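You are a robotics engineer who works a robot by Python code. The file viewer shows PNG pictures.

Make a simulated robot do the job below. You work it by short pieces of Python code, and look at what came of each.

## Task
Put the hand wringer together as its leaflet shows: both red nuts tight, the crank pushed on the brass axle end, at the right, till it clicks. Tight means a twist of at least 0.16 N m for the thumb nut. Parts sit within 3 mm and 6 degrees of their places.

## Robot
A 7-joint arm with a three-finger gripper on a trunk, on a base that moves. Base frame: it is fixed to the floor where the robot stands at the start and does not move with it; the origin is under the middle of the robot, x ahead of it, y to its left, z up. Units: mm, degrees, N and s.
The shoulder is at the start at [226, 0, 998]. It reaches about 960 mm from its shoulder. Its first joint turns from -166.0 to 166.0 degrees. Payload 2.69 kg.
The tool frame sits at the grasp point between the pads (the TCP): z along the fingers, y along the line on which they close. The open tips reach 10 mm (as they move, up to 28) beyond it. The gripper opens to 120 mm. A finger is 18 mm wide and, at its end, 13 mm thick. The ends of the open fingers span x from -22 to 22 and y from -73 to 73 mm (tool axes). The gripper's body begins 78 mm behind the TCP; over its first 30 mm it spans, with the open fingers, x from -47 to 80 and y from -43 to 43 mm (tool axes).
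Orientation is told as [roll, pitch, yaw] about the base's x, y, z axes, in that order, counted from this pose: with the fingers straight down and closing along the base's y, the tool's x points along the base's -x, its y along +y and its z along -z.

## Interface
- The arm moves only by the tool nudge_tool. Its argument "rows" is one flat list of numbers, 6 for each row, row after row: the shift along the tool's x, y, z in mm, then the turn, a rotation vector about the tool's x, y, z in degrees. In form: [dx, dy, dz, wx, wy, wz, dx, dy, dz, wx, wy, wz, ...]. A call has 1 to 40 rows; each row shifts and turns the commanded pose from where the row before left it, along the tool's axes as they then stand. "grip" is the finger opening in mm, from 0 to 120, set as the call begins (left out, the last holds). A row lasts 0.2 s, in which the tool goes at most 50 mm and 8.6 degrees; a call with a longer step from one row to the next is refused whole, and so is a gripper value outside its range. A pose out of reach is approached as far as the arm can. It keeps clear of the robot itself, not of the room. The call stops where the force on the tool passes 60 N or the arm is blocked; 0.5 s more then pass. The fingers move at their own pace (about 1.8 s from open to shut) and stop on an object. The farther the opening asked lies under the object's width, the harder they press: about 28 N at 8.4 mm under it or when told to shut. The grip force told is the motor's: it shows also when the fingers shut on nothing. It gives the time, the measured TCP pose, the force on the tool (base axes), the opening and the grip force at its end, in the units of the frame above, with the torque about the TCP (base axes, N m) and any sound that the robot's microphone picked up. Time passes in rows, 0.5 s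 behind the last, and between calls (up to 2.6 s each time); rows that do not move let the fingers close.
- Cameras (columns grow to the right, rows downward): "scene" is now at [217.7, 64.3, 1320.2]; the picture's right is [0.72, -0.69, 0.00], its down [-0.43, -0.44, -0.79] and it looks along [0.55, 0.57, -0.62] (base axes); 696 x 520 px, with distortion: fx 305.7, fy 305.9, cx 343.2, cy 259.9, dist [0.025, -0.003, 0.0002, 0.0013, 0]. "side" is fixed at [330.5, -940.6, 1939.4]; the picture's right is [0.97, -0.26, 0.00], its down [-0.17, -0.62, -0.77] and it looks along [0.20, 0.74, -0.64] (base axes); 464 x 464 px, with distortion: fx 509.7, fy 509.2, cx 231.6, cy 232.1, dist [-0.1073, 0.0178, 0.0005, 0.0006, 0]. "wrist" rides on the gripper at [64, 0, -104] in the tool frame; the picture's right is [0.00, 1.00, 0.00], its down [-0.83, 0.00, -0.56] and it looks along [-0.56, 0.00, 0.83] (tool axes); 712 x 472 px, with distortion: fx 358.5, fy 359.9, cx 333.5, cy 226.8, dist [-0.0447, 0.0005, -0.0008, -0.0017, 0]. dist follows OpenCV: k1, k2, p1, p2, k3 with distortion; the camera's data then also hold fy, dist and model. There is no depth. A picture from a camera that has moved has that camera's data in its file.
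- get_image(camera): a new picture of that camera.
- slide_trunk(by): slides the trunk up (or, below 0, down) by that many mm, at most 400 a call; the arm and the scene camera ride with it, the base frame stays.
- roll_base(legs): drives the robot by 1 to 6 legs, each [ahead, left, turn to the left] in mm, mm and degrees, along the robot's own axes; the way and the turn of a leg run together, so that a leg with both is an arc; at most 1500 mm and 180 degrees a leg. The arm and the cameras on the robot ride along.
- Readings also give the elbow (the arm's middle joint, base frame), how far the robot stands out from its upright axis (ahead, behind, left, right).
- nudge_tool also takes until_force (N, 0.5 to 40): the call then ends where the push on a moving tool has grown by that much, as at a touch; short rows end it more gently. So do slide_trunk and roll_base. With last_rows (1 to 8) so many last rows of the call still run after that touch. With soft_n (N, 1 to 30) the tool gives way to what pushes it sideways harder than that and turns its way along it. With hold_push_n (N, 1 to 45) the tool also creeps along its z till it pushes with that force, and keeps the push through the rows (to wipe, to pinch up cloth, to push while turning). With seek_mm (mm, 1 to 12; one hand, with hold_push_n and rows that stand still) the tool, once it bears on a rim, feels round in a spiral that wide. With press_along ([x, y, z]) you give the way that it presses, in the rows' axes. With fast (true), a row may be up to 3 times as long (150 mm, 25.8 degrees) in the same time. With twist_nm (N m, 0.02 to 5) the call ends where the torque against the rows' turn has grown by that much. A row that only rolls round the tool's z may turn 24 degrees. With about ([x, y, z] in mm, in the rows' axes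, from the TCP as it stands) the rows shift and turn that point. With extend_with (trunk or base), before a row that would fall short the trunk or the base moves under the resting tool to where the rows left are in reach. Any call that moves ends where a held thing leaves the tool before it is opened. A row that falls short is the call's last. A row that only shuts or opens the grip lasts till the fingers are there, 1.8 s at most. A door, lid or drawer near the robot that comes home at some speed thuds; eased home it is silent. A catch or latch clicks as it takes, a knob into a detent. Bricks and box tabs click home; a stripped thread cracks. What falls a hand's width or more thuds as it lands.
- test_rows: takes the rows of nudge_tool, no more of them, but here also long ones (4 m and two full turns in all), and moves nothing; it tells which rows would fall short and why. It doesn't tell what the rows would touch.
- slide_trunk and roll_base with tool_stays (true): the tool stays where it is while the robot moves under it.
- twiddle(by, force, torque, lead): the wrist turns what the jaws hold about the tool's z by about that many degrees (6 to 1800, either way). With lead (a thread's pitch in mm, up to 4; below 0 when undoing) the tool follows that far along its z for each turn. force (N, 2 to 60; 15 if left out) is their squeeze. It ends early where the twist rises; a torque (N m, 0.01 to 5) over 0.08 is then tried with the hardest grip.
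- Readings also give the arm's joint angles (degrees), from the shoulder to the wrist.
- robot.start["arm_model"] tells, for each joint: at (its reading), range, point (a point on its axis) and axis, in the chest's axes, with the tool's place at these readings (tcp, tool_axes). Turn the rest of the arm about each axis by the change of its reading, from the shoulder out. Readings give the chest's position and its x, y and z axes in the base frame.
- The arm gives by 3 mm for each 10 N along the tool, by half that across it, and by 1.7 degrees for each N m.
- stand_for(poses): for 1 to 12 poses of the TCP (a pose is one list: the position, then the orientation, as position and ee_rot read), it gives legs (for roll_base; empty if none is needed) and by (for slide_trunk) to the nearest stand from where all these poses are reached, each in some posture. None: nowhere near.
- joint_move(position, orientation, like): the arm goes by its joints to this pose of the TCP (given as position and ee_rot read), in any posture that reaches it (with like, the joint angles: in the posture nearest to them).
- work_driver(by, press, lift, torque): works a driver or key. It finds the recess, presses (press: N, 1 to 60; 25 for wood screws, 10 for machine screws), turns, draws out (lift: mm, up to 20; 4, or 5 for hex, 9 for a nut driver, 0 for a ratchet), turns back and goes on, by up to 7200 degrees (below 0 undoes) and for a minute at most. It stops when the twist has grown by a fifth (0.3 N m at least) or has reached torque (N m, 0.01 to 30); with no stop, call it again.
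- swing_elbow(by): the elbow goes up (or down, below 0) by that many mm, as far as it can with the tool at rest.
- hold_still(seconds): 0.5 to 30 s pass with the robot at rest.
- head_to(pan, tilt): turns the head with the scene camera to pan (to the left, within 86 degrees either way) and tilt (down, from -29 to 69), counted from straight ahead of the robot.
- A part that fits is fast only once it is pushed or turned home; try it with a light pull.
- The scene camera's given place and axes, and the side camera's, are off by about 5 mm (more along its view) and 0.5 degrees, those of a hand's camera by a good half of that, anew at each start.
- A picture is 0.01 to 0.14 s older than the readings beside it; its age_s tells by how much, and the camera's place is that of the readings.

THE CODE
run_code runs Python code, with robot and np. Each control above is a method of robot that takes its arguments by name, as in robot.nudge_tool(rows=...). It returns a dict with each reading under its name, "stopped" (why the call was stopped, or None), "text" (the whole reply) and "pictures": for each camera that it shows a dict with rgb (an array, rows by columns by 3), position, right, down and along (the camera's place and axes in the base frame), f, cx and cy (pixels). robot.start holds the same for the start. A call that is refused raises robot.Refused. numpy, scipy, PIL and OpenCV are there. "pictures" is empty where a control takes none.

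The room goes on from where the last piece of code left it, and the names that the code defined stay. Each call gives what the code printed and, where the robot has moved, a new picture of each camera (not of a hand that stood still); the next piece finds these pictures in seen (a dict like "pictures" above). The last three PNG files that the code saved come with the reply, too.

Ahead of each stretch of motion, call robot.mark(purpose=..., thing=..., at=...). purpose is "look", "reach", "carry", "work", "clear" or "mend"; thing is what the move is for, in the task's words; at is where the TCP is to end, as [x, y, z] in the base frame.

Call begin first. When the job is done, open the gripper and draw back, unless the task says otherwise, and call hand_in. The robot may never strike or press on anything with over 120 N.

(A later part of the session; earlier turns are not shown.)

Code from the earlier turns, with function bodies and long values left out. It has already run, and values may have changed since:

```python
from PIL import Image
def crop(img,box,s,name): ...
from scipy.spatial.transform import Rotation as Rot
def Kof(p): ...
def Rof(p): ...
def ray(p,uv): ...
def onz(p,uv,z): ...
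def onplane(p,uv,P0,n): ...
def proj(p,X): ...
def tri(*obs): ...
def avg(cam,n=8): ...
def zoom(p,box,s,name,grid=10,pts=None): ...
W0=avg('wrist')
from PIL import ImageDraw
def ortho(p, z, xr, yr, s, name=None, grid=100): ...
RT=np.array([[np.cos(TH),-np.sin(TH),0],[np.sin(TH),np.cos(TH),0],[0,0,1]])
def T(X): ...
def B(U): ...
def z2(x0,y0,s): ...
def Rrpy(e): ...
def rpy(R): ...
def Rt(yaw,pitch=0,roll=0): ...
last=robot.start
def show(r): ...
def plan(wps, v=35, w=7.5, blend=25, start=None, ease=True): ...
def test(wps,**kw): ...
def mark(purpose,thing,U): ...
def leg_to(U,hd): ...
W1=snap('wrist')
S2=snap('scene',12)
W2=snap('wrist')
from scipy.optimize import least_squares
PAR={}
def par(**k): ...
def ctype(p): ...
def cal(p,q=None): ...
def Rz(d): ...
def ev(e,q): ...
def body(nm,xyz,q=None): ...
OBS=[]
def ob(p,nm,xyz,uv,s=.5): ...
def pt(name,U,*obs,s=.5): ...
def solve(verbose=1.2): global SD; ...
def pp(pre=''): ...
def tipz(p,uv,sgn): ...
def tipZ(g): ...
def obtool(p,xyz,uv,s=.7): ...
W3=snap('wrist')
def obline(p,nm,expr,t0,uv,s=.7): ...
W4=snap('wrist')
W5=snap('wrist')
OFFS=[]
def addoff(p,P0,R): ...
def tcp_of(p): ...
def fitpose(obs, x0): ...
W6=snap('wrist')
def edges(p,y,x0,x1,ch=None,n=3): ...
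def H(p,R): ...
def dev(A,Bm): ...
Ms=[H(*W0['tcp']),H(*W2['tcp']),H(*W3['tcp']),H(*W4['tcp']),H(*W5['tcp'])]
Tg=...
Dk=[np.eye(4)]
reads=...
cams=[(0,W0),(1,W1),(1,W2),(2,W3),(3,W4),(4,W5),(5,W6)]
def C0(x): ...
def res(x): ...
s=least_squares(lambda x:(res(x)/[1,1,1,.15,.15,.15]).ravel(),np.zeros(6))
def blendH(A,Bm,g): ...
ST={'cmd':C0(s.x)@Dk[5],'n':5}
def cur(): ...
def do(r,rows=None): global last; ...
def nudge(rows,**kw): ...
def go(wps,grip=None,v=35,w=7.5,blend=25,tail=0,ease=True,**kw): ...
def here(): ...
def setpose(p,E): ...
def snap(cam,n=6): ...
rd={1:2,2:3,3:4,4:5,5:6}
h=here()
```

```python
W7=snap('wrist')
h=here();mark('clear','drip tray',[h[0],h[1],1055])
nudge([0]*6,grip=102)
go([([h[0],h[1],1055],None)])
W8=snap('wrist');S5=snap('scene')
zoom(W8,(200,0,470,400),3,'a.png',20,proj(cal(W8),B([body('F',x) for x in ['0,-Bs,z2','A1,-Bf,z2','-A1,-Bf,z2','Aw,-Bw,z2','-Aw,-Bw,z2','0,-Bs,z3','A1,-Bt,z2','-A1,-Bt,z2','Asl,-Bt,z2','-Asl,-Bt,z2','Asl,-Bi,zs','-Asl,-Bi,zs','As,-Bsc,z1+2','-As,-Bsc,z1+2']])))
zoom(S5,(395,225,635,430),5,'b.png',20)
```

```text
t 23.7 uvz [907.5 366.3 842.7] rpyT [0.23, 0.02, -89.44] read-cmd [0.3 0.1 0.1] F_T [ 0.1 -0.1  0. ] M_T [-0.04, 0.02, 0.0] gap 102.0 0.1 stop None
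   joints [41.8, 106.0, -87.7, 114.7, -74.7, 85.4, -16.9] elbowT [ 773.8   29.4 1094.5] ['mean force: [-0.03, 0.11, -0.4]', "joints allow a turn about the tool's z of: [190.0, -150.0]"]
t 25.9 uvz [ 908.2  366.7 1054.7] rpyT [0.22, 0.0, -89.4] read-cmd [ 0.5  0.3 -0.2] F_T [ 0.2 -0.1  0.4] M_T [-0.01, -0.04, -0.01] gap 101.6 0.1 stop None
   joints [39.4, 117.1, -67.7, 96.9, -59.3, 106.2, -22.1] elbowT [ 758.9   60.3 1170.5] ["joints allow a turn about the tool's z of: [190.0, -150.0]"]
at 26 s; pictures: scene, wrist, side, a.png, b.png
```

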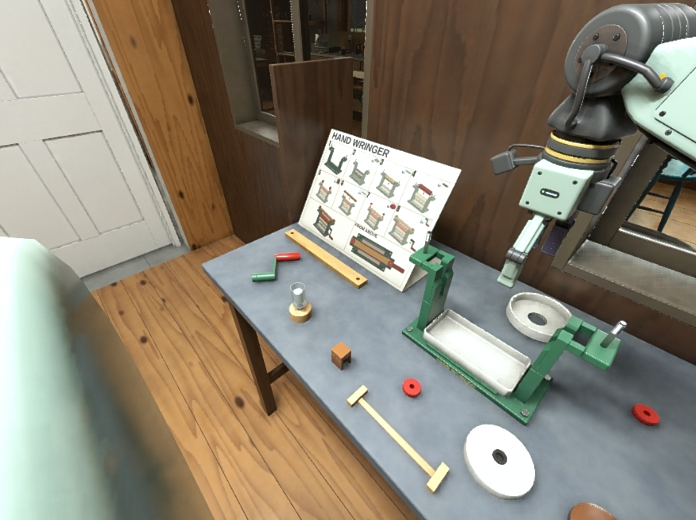

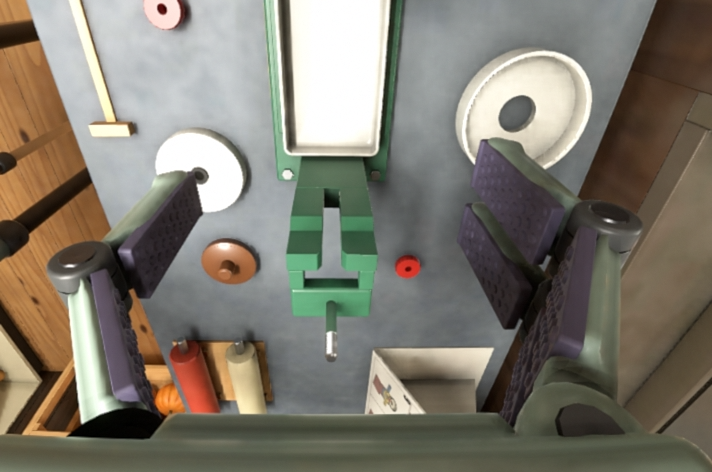

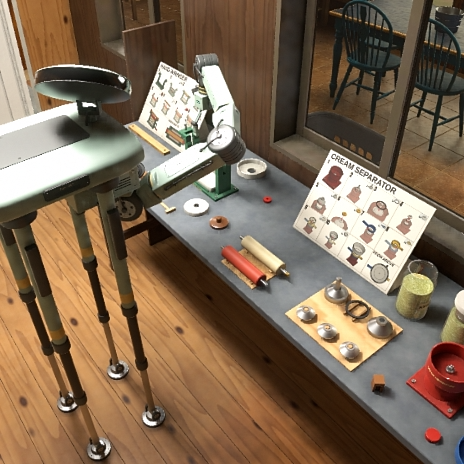

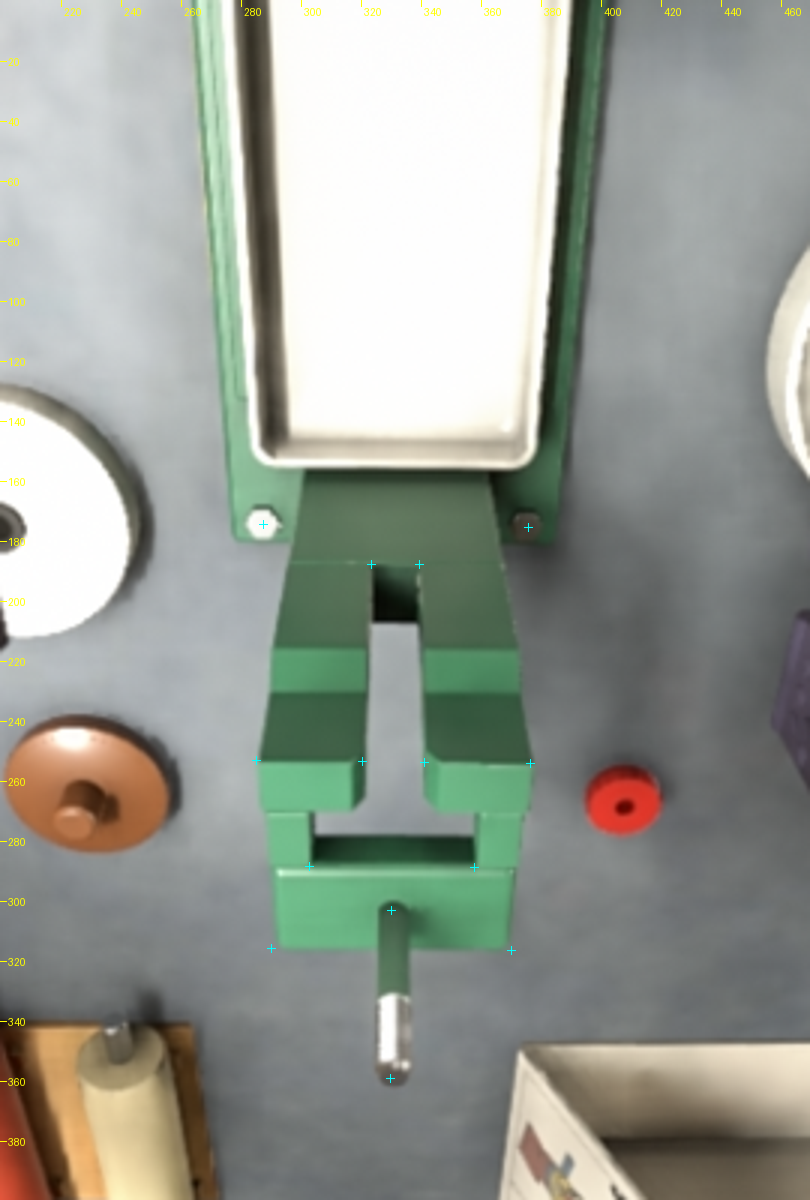

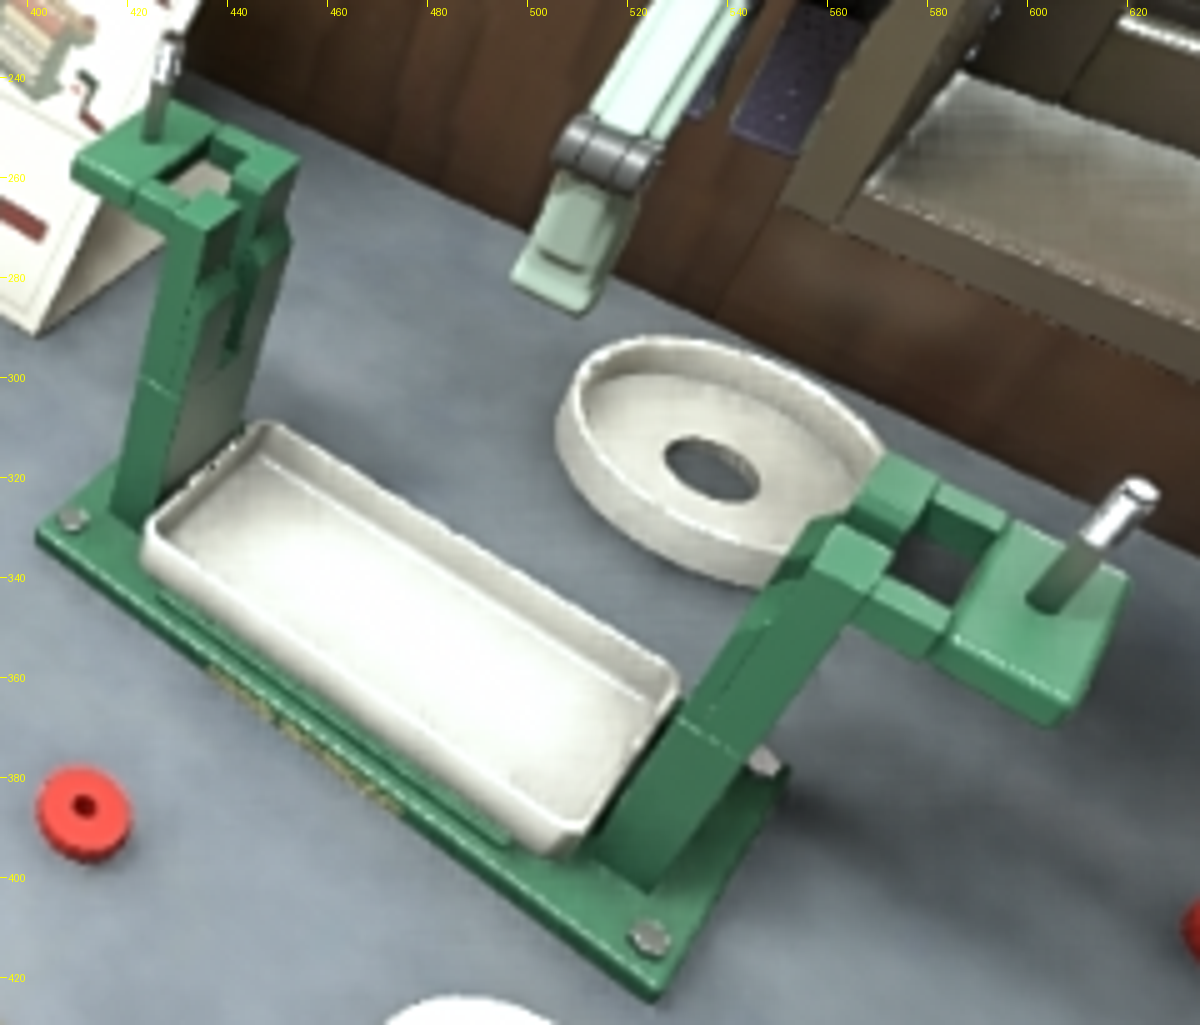

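```python
w8=z2(200,0,3)
for xyz,uv in [('-As,-Bsc,z1+2',w8(262,523)),('As,-Bsc,z1+2',w8(527,526)),('-Asl,-Bi,zs',w8(372,563)),('Asl,-Bi,zs',w8(419,564)),('-A1,-Bi,zs',w8(289,563)),('A1,-Bi,zs',w8(503,564)),('-A1,-Bt,z2',w8(258,761)),('A1,-Bt,z2',w8(533,763)),('-A1,-Bo,z2',w8(262,811)),('A1,-Bo,z2',w8(529,813)),('-Aw,-Bw,z2',w8(311,866)),('Aw,-Bw,z2',w8(477,868)),('-A1,-Bf,z2',w8(275,949)),('A1,-Bf,z2',w8(511,951)),('0,-Bs,z2',w8(393,912)),('0,-Bs,z3',w8(394,1072))]: ob(W8,'F',xyz,uv,.8)
ob(W8,None,'nBu,nBv,nBz',w8(625,807),.8);ob(W8,None,'nAu,nAv,nAz',(162,9.5),1)
for xyz,uv in [('-Asl,-Bi,zs',(316.4,404)),('Asl,-Bi,zs',(348.6,404)),('-A1,-Bi,zs',(258.6,403.7)),('A1,-Bi,zs',(405.7,403.5))]: ob(W6,'F',xyz,uv,1.5)
OBS[:]=[o for o in OBS if not (o[0] is S2 and 'Asl' in o[2])]
solve(7);pp('W');pp('F');pp('z');pp('n');pp('C');pp('R');pp('B');pp('A');pp('L')
mark('reach','cream roller',[PAR['Cu'],PAR['Cv'],841])
go([([850,250,1058],None),([PAR['Cu'],-40,985],Rt(-90)),([PAR['Cu'],PAR['Cv'],925],None),([PAR['Cu'],PAR['Cv'],895],None)],grip=66,blend=40)
W9=snap('wrist')
zoom(W9,(80,0,520,400),2.5,'a.png',20,proj(cal(W9),B([body('C',x) for x in ['0,-Lr,Cz','0,-Lb,Cz+23','23,0,Cz','-23,0,Cz','0,0,Cz+23']]+[body('R',x) for x in ['0,-La,Cz','0,-Lb,Cz+23']])))
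```

```text
rms 0.81
Wt0 -0.49(0.4), Wr0 -0.09(0.1), Wt1 -0.31(1.0), Wr1 -0.01(0.1), Wt2 0.52(1.6), Wr2 0.08(0.1)
Fu 908.51(0.4), Fv 381.86(0.5), Fy 0.22(0.1)
z1 812.81(1.8), z2 973.67(1.7), z3 1019.60(1.8), zs 892.96(1.7)
nAu 765.41(0.6), nAv 417.12(0.7), nAz 813.47(2.0), nBu 1007.32(0.9), nBv 137.13(0.9), nBz 811.54(2.0)
Cu 779.34(0.4), Cv -99.06(0.5), Cy -0.10(0.1), Cz 827.23(1.8)
Ru 697.94(0.4), Rv -99.32(0.5), Ry 0.05(0.2)
Bi 89.67(0.3), Bt 95.37(0.3), Bo 108.67(0.3), Bw 126.05(0.4), Bs 140.29(0.3), Bsc 114.95(0.4), Br 69.93(0.5), Bf 153.72(0.4)
A1 29.69(0.2), Asl 6.48(0.4), Aw 19.28(0.3), As 46.29(0.4), Ar 48.45(0.7)
Lb 88.71(0.4), La 113.31(0.3), Lr 119.48(0.8)
t 30.0 uvz [ 779.1 -100.1  894. ] rpyT [-0.38, 0.0, -89.83] read-cmd [-0.3 -0.9 -0.9] F_T [-0.3 -0.1  0. ] M_T [-0.03, -0.02, 0.0] gap 65.8 0.0 stop None
   joints [107.3, 102.7, -78.3, 111.9, -73.7, 96.4, -82.3] elbowT [ 424.1 -117.1 1081.8] ["joints allow a turn about the tool's z of: [70.0, -90.0]"]
at 30 s; pictures: scene, wrist, side, a.png
```

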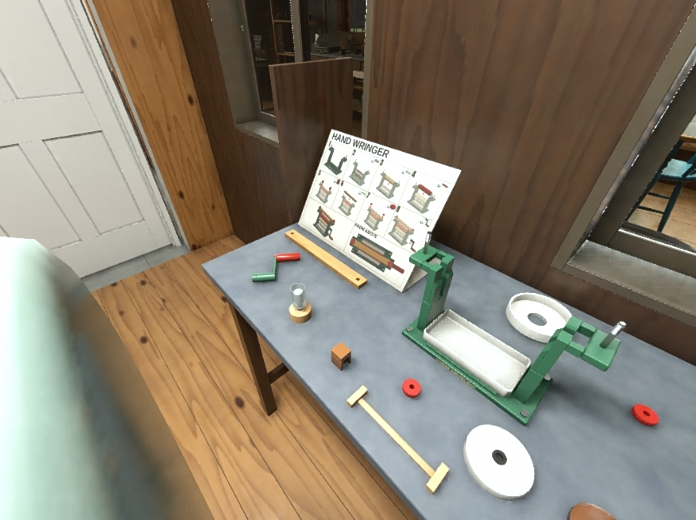

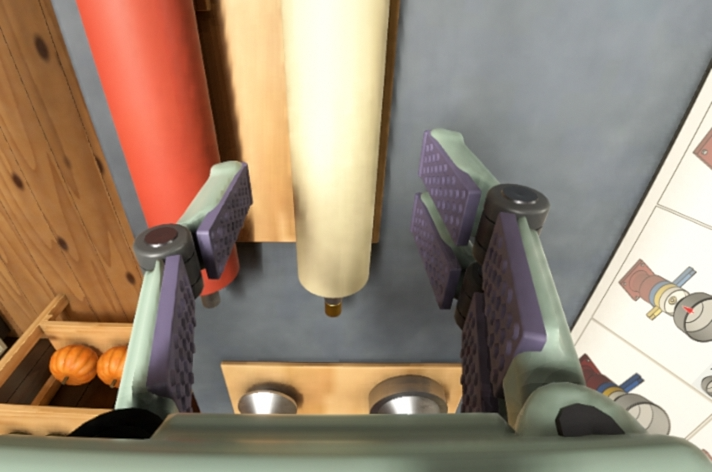

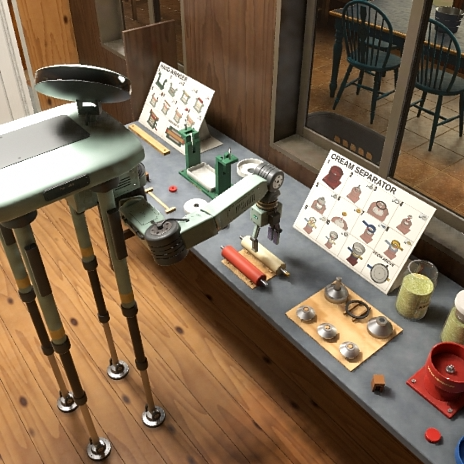

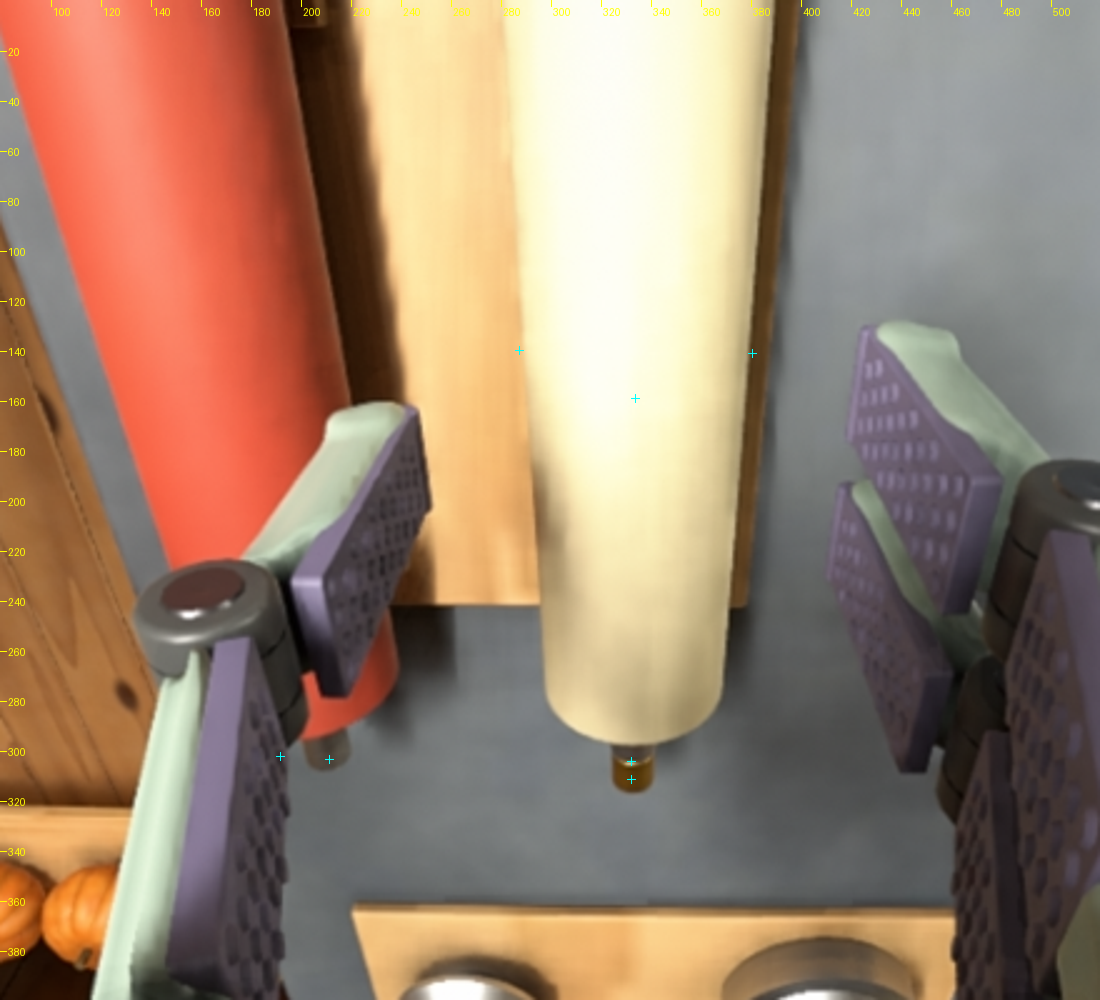

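```python
def circ(nm,b,r,z='Cz',n=24): return [body(nm,(r*np.cos(t),b,PAR[z]+r*np.sin(t))) for t in np.linspace(0,2*np.pi,n,endpoint=False)]
def ovl(p,box,s,name,P3):
    zoom(p,box,s,name,10);im=Image.open(name);d=ImageDraw.Draw(im)
    for u,v in proj(cal(p),B(P3)):
        X=(u-box[0]+.5)*s;Y=(v-box[1]+.5)*s;d.ellipse([X-1.5,Y-1.5,X+1.5,Y+1.5],fill=(0,0,255))
    im.save(name)
P3=sum([circ(n,b,r) for n in 'CR' for b,r in[(86,22),(-86,22),(88,20),(88,5.5),(113,5.5)]],[])+circ('R',-113,5.5)+circ('C',-121,6)+circ('C',-110,6)
ovl(W2,(90,20,310,110),6,'a.png',P3);ovl(W2,(160,240,330,320),7,'b.png',P3);ovl(W9,(190,250,390,330),6,'c.png',P3)
```

```text
at 30 s; pictures: a.png, b.png, c.png
```

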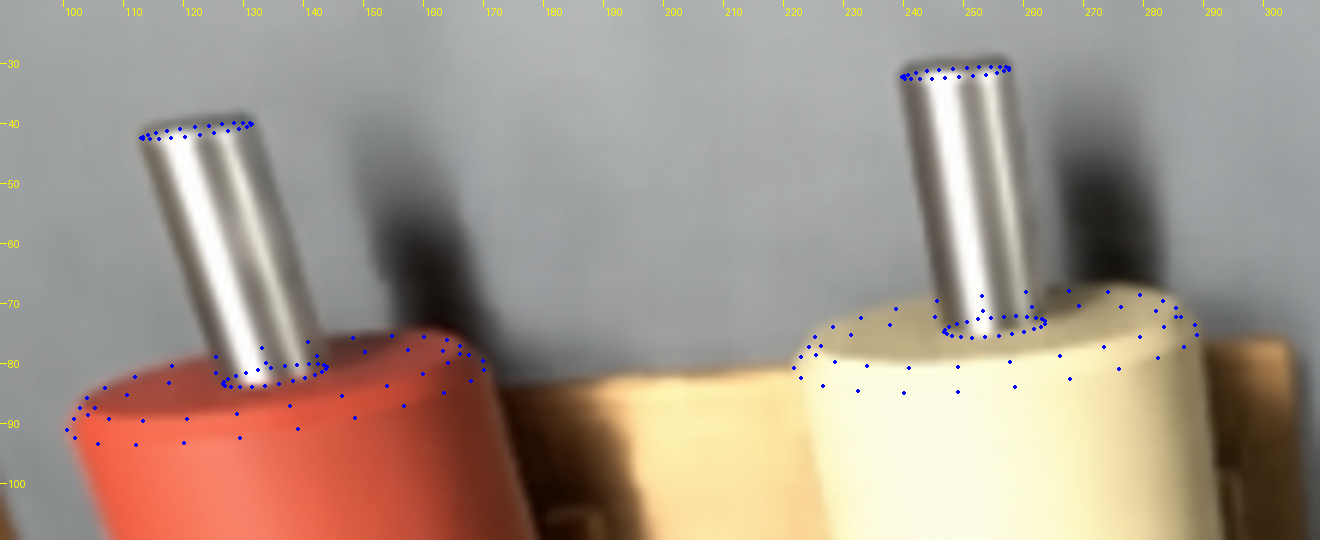

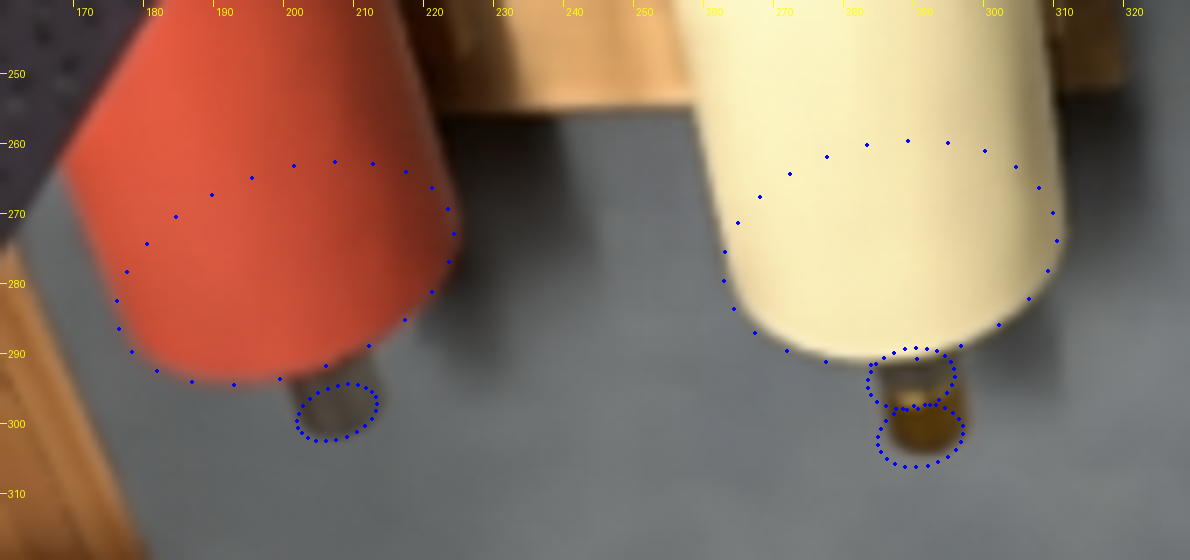

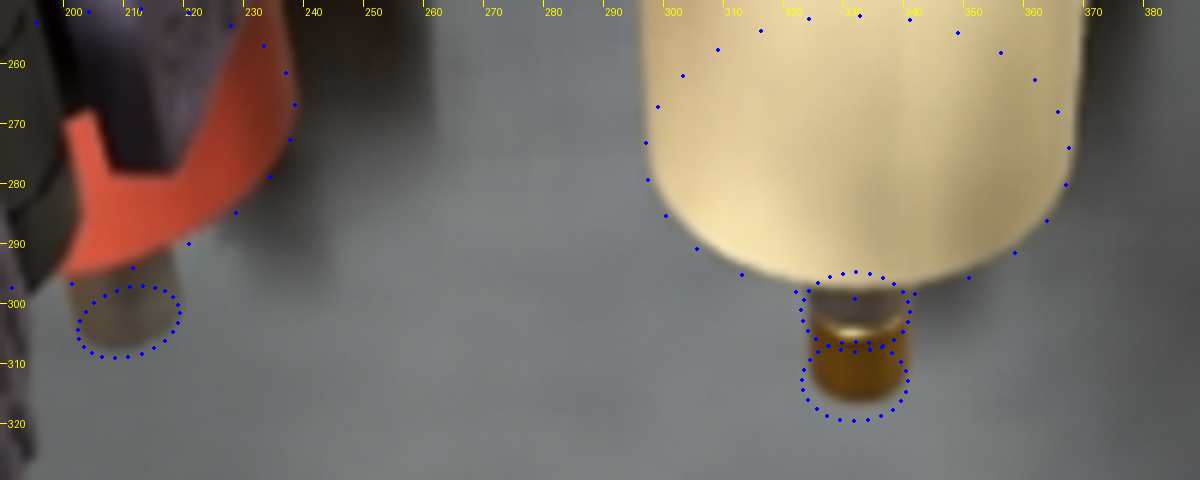

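```python
go([([779.4,-98.4,841],Rt(-90.05))],v=22)
nudge([0]*6,grip=35)
W10=snap('wrist')
```

```text
t 31.1 uvz [779.5 -98.1 841.1] rpyT [-0.34, -0.01, -89.86] read-cmd [0.1 0.3 0.2] F_T [0.1 0.2 0.1] M_T [-0.02, -0.01, -0.01] gap 65.8 0.1 stop None
   joints [107.5, 99.1, -83.6, 114.8, -79.0, 92.5, -81.1] elbowT [ 421.5 -120.7 1055.5] ["joints allow a turn about the tool's z of: [140.0, -90.0]"]
t 32.1 uvz [779.3 -98.1 841.9] rpyT [-0.12, 0.23, -90.1] read-cmd [-0.2  0.3  1.5] F_T [0.3 1.1 0.8] M_T [-0.06, 0.05, 0.08] gap 43.3 23.3 stop None
   joints [107.7, 98.9, -83.4, 114.7, -78.8, 92.3, -81.0] elbowT [ 419.7 -123.5 1058.9] ['mean force: [0.05, 0.2, 0.17]', "joints allow a turn about the tool's z of: [140.0, -90.0]"]
at 32 s; pictures: scene, wrist, side
```

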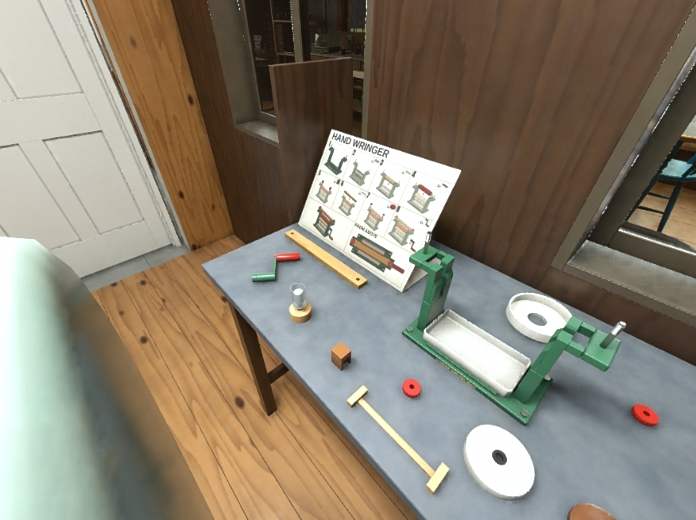

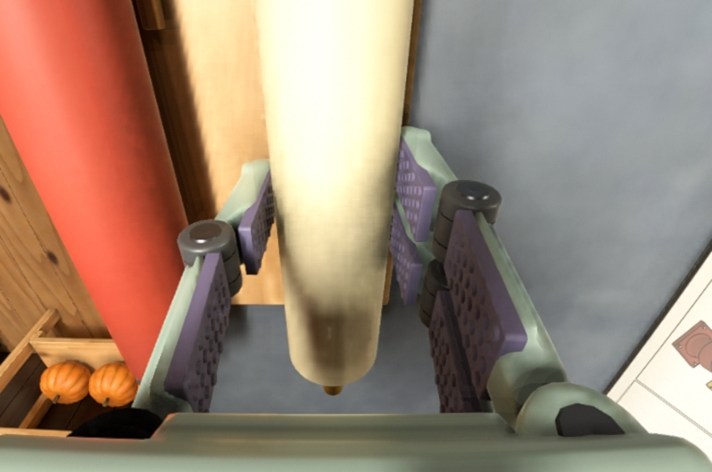

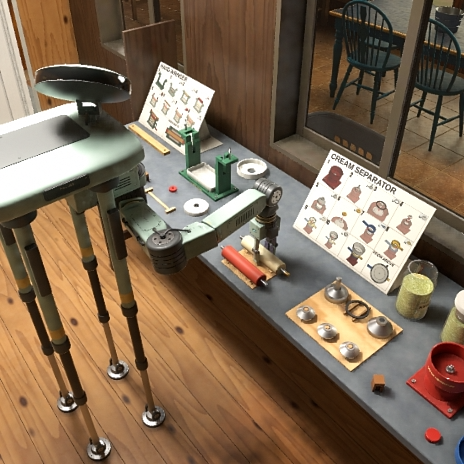

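```python
mark('carry','cream roller',[908.5,382.2,913])
go([([779.4,-98.2,905],None),([860,70,1082],Rt(-89.8)),([908.5,382.2,1082],None),([908.5,382.2,1006],None)],blend=40)
W11=snap('wrist');S6=snap('scene')
zoom(S6,(395,215,635,400),5,'b.png',20)
zoom(W11,(240,280,430,420),6,'a.png',10)
```

```text
t 37.1 uvz [ 910.   382.2 1006.1] rpyT [-0.09, 0.21, -89.83] read-cmd [1.9 0.  0.1] F_T [ 0.7  0.4 -5. ] M_T [0.02, 0.0, 0.02] gap 43.3 22.7 stop None
   joints [38.5, 115.1, -72.5, 101.2, -61.3, 100.4, -19.7] elbowT [ 759.3   62.2 1159.5] ["joints allow a turn about the tool's z of: [190.0, -160.0]"]
at 37 s; pictures: scene, wrist, side, b.png, a.png
```

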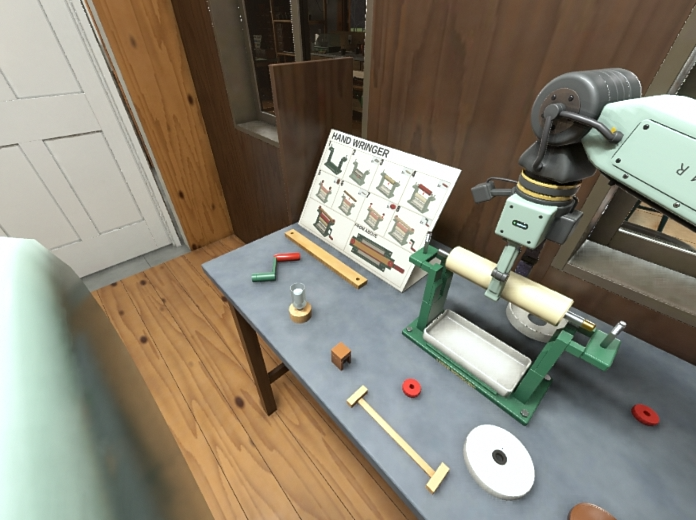

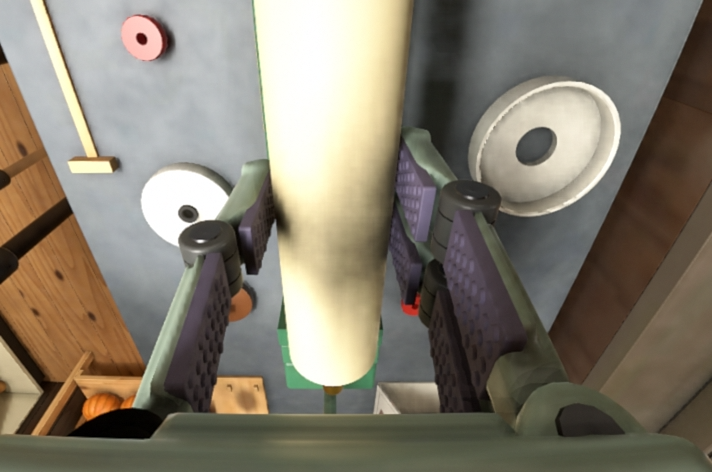

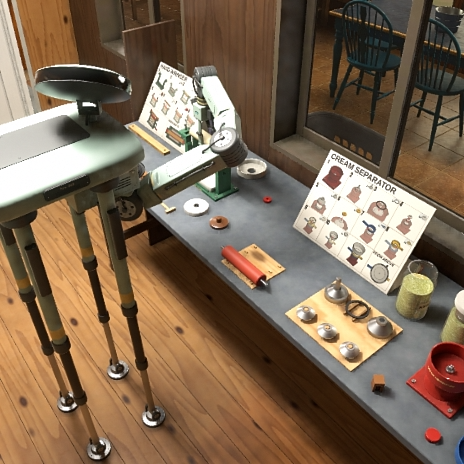

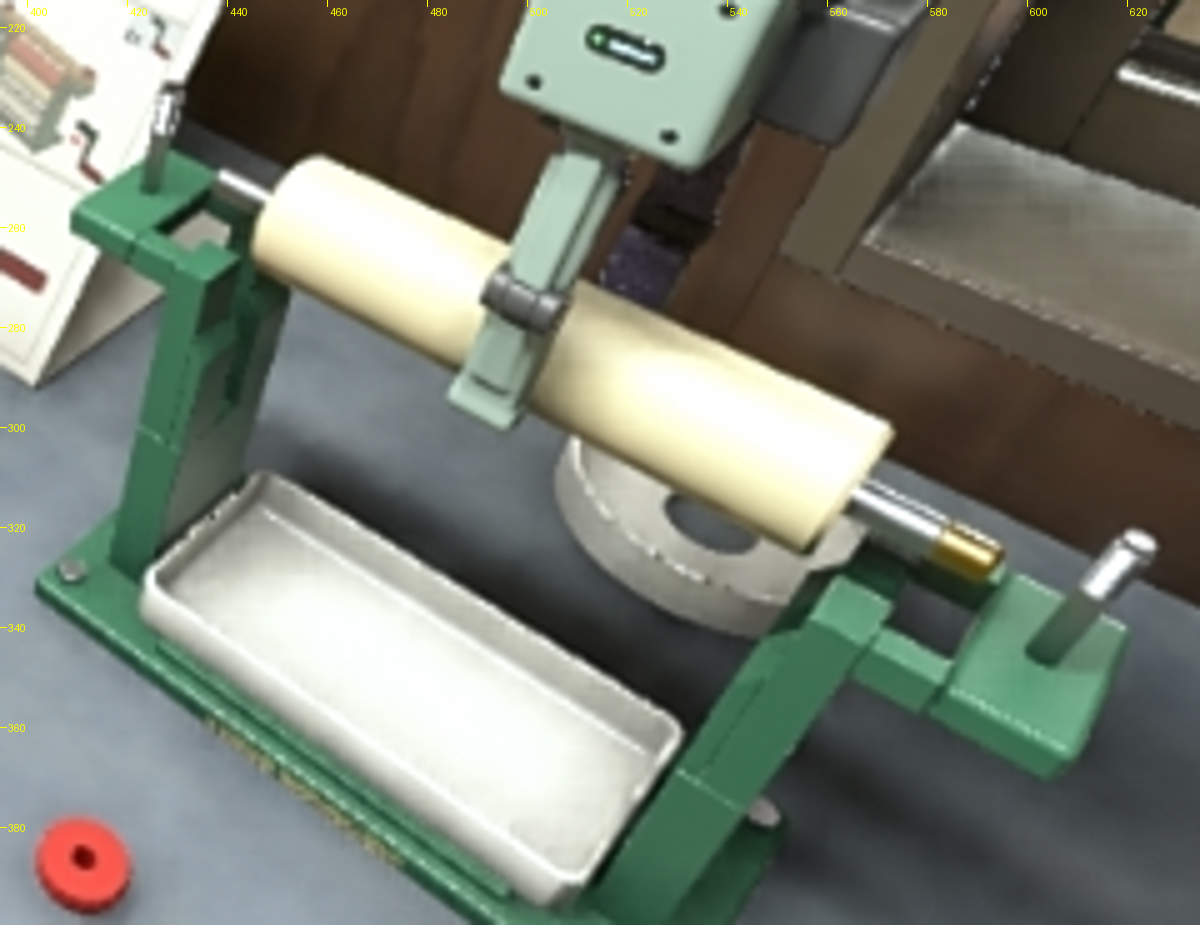

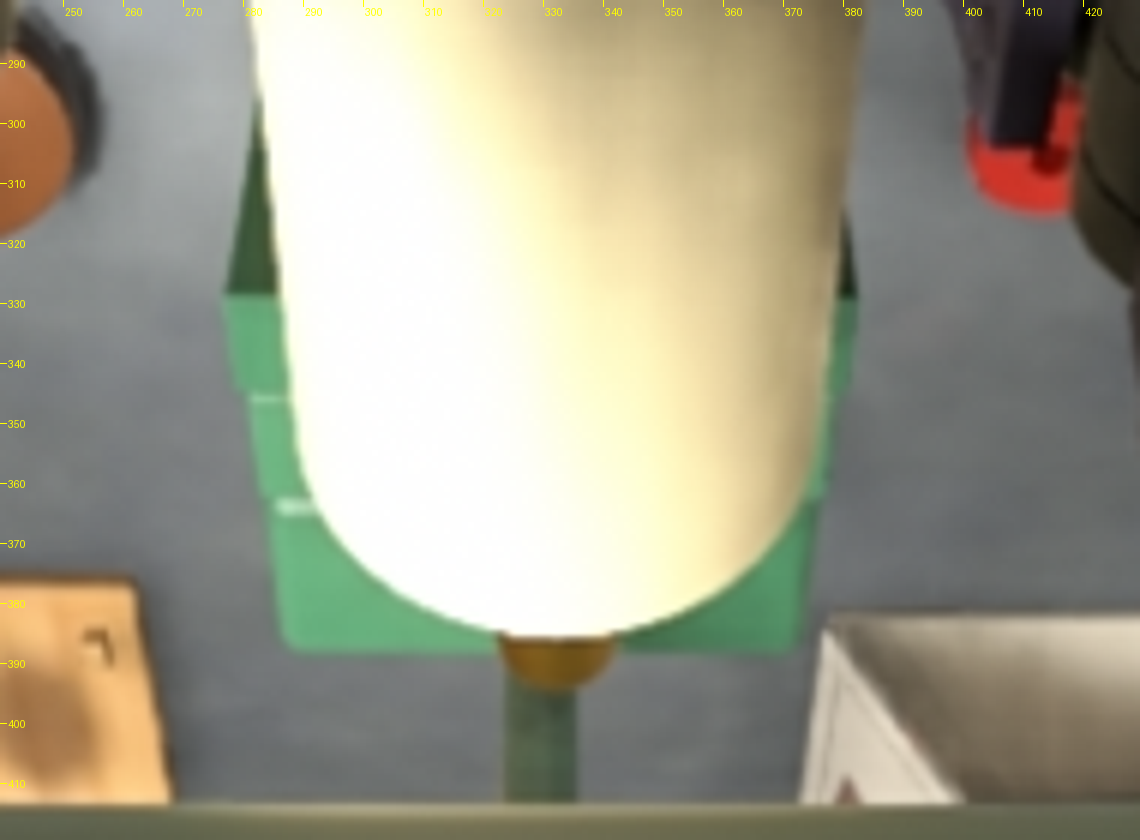

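```python
def rollerpts(c,yaw,Lr=120):
    o=[]
    for b,r in[(86,22),(-86,22),(113,5.5),(-Lr,5.8)]:
        o+=[np.array(c)+Rz(yaw)@[r*np.cos(t),b,r*np.sin(t)] for t in np.linspace(0,2*np.pi,20,endpoint=False)]
    return o
FP=lambda:[body('F',x) for x in ['0,-Bs,z2','0,Bs,z2','0,-Bs,z3','0,Bs,z3']+['%s,%s,z2'%(a_,b_) for a_ in('A1','-A1') for b_ in('Bt','-Bt','Bo','-Bo','Bf','-Bf')]]
E=ST['est'];c=T(E[:3,3])+[0,-.3,-14.7];print(c)
P3=rollerpts(c,.17)+FP()
ovl(S6,(400,225,490,285),12,'a.png',P3);ovl(S6,(535,285,635,375),11,'b.png',P3);ovl(W11,(260,300,400,415),8,'c.png',P3)
print(edges(W11,10,240,430),edges(W11,100,255,420),edges(W11,280,270,395))
print(proj(cal(W11),B([c+[0,40,0],c+[0,10,0],c+[0,-50,0]])))
```

```text
[910.  381.9 991.4]
[(np.float64(254.1), 52), (np.float64(412.4), -16)] [(np.float64(260.6), -21), (np.float64(262.6), 65)] [(np.float64(281.3), 50)]
[[332.1  79.9]
 [331.6 168.6]
 [330.9 292.3]]
at 37 s; pictures: a.png, b.png, c.png
```

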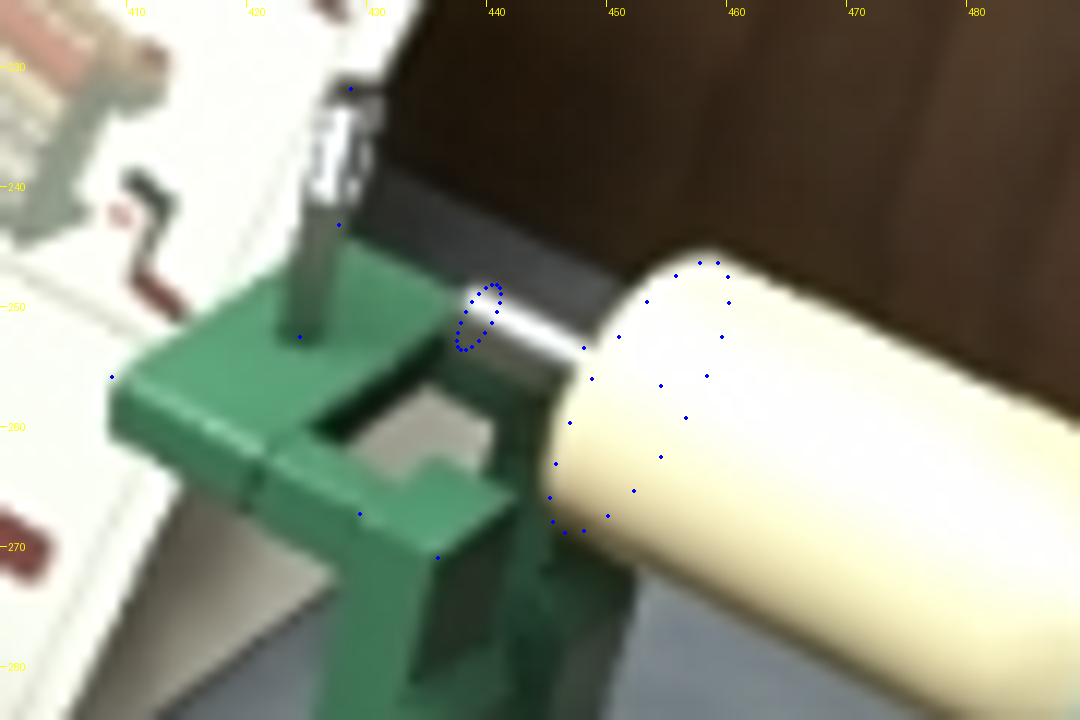

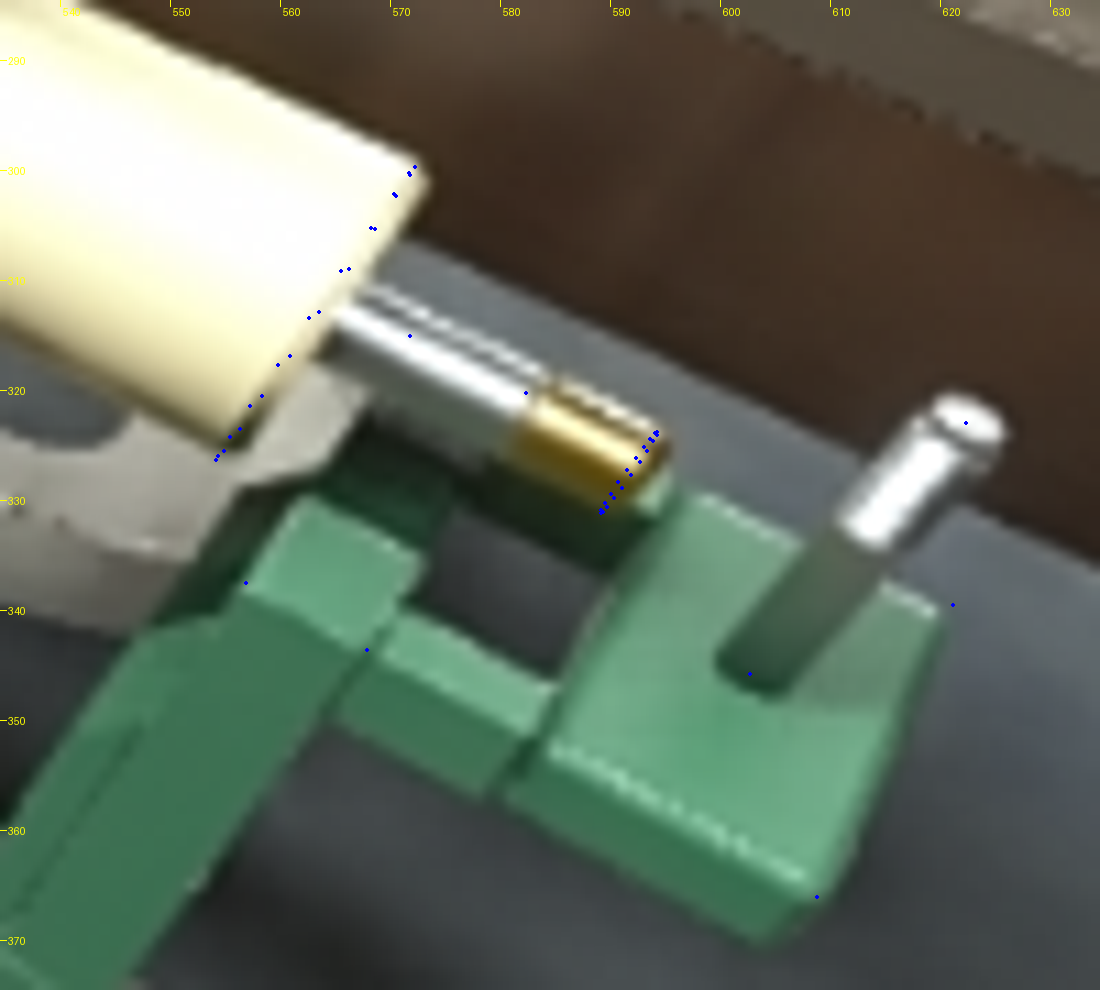

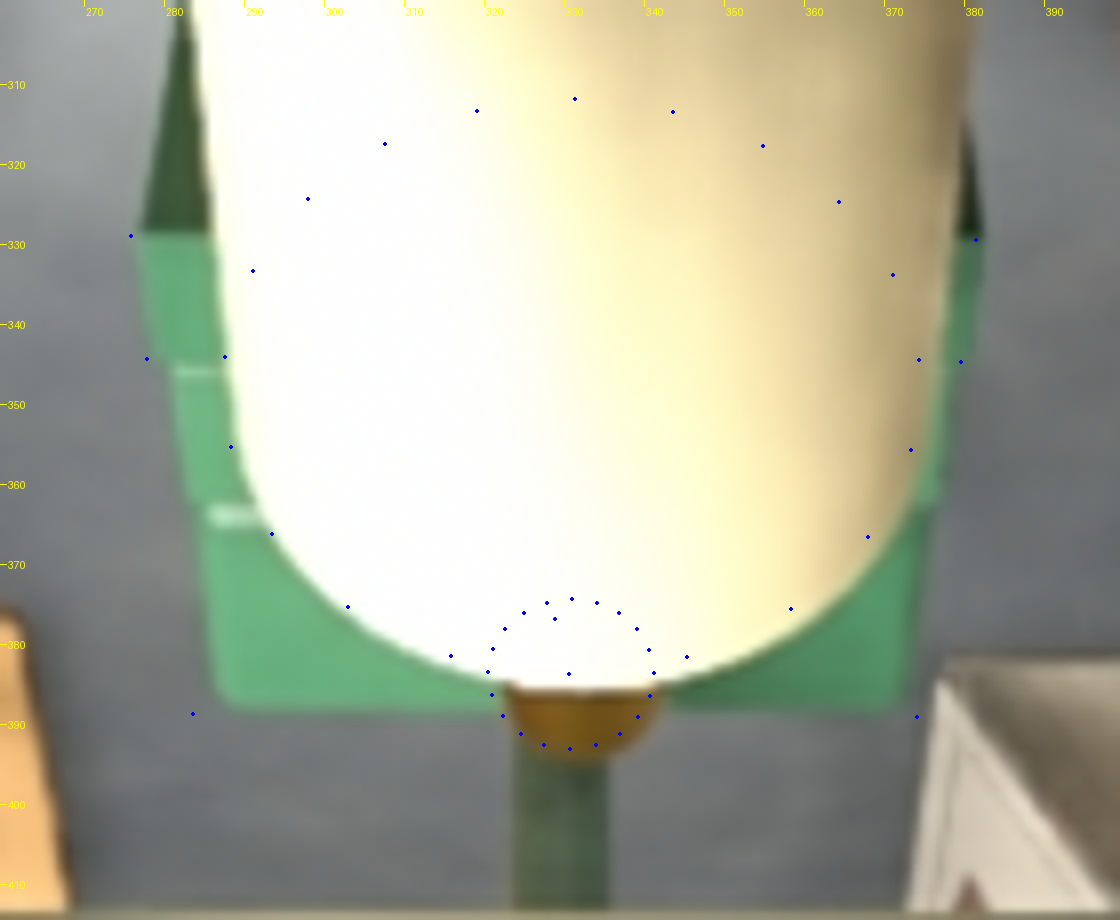

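```python
h=here()
go([(h+[-1.4,0,-10],None),([h[0]-1.4,h[1],906],None)],v=8,blend=4,ease=False,until_force=10)
W12=snap('wrist');S7=snap('scene')
zoom(S7,(395,215,635,430),5,'b.png',20)
```

```text
t 41.9 uvz [908.8 381.4 913.7] rpyT [-0.14, 0.21, -89.91] read-cmd [0. 0. 0.] F_T [ 0.6  0.1 -2.6] M_T [0.06, 0.01, 0.03] gap 43.3 22.5 stop stopped in row 13: the force on the tool changed by as much as was asked; the commanded pose now lies on the row's line, as far along as the tool got
   joints [39.6, 109.0, -79.9, 109.6, -68.6, 92.5, -16.9] elbowT [ 775.2   43.3 1115.9] ["joints allow a turn about the tool's z of: [190.0, -160.0]", "stopped in row 13: the force on the tool changed by as much as was asked; the commanded pose now lies on the row's line, as far along as the tool got"]
at 42 s; pictures: scene, wrist, side, b.png
```

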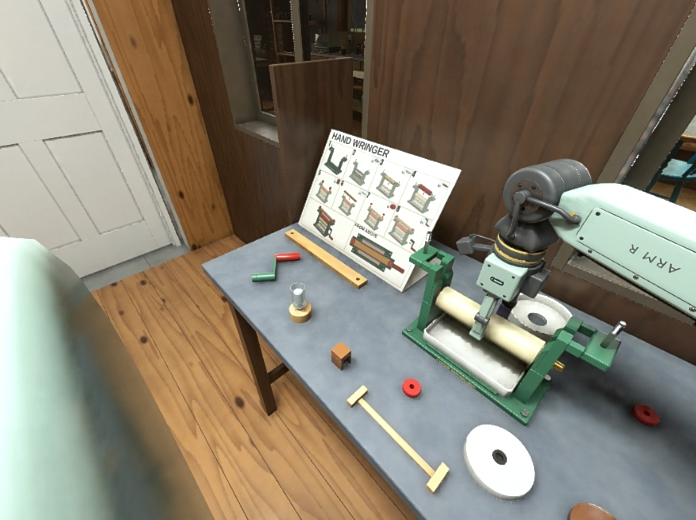

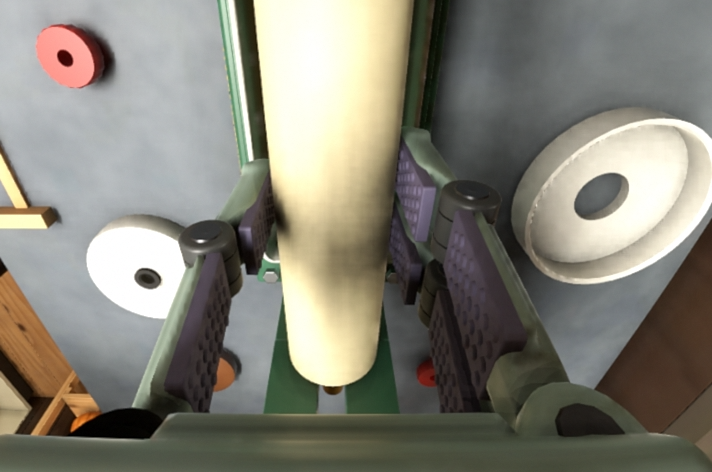

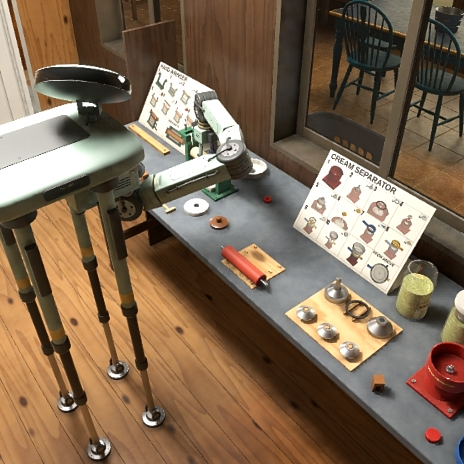

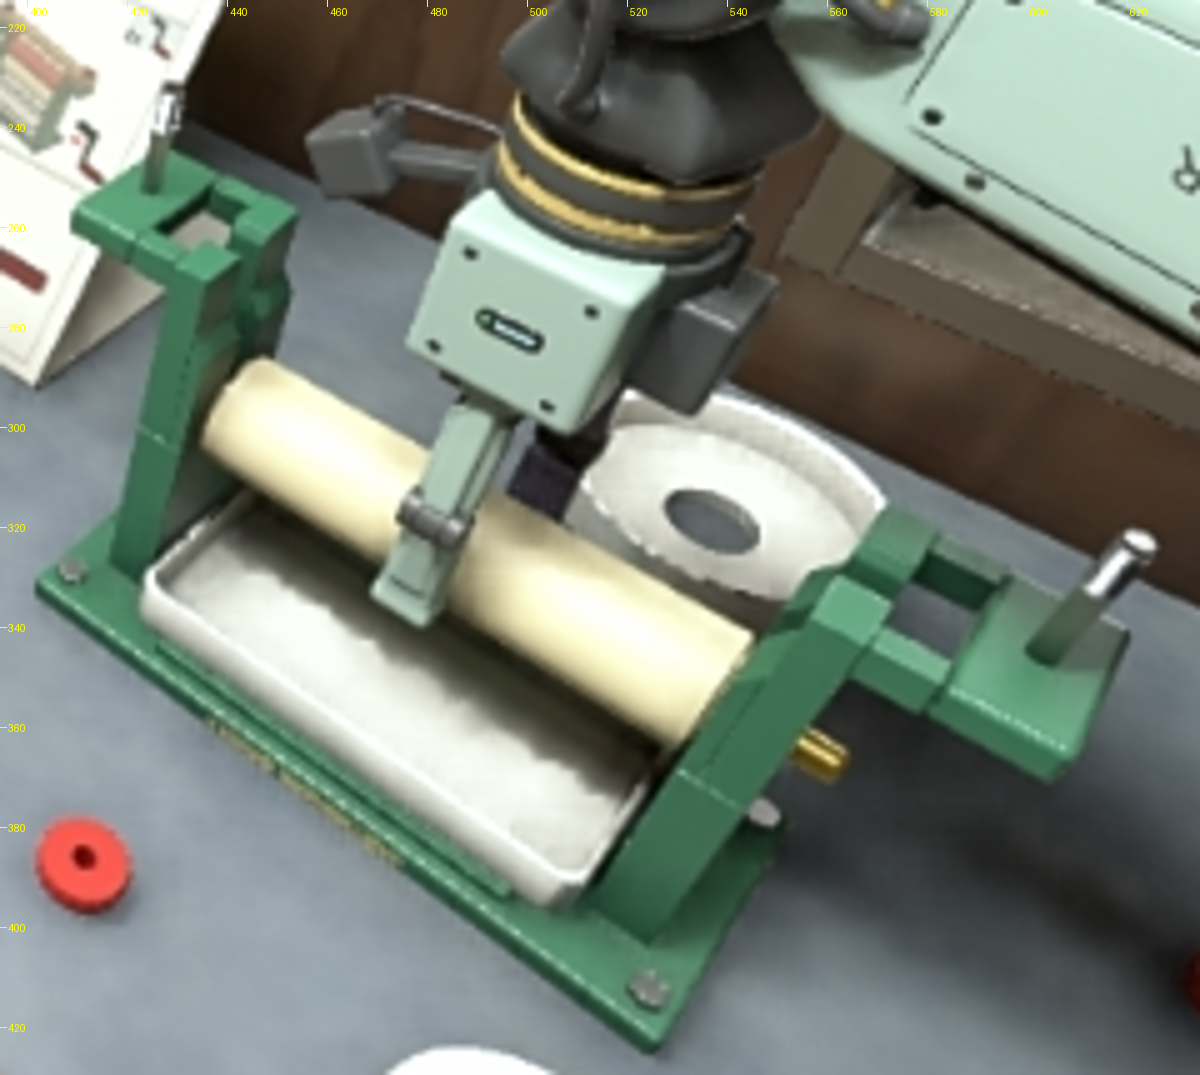

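```python
h=here();mark('clear','cream roller',[h[0],h[1],1000])
nudge([0]*6,grip=66)
mark('reach','red roller',[697.6,-98.6,841])
go([([h[0],h[1],1000],None),([810,330,1040],None),([697.6,-40,960],Rt(-89.95)),([697.6,-98.6,915],None),([697.6,-98.6,841],None)],blend=35)
W13=snap('wrist')
P3=[body('R',(r*np.cos(t),b,PAR['Cz']+r*np.sin(t)))+[-.3,.7,0] for b,r in[(-86,22),(0,22),(40,22),(-113,5.5)] for t in np.linspace(0,2*np.pi,20,endpoint=False)]
ovl(W13,(200,0,470,415),2.5,'a.png',P3)
```

```text
t 42.6 uvz [908.9 381.4 913.7] rpyT [-0.15, 0.21, -89.91] read-cmd [ 0.1 -0.  -0.1] F_T [-0.1 -0.1  0.7] M_T [0.02, -0.03, -0.01] gap 65.9 0.0 stop None
   joints [39.6, 108.9, -79.9, 109.6, -68.6, 92.5, -16.9] elbowT [ 775.2   43.3 1115.9] ['mean force: [-0.2, -0.13, -0.5]', "joints allow a turn about the tool's z of: [190.0, -160.0]"]
t 47.9 uvz [697.4 -98.  841.7] rpyT [0.27, -0.03, -89.87] read-cmd [-0.2  0.4  0.5] F_T [-0.7  0.5 -0.2] M_T [-0.01, 0.04, 0.0] gap 65.9 0.0 stop None
   joints [119.8, 89.8, -74.7, 124.3, -81.5, 102.4, -83.7] elbowT [342.4 -99.9 992.7] ["joints allow a turn about the tool's z of: [0.0, -80.0]"]
at 48 s; pictures: scene, wrist, side, a.png
```

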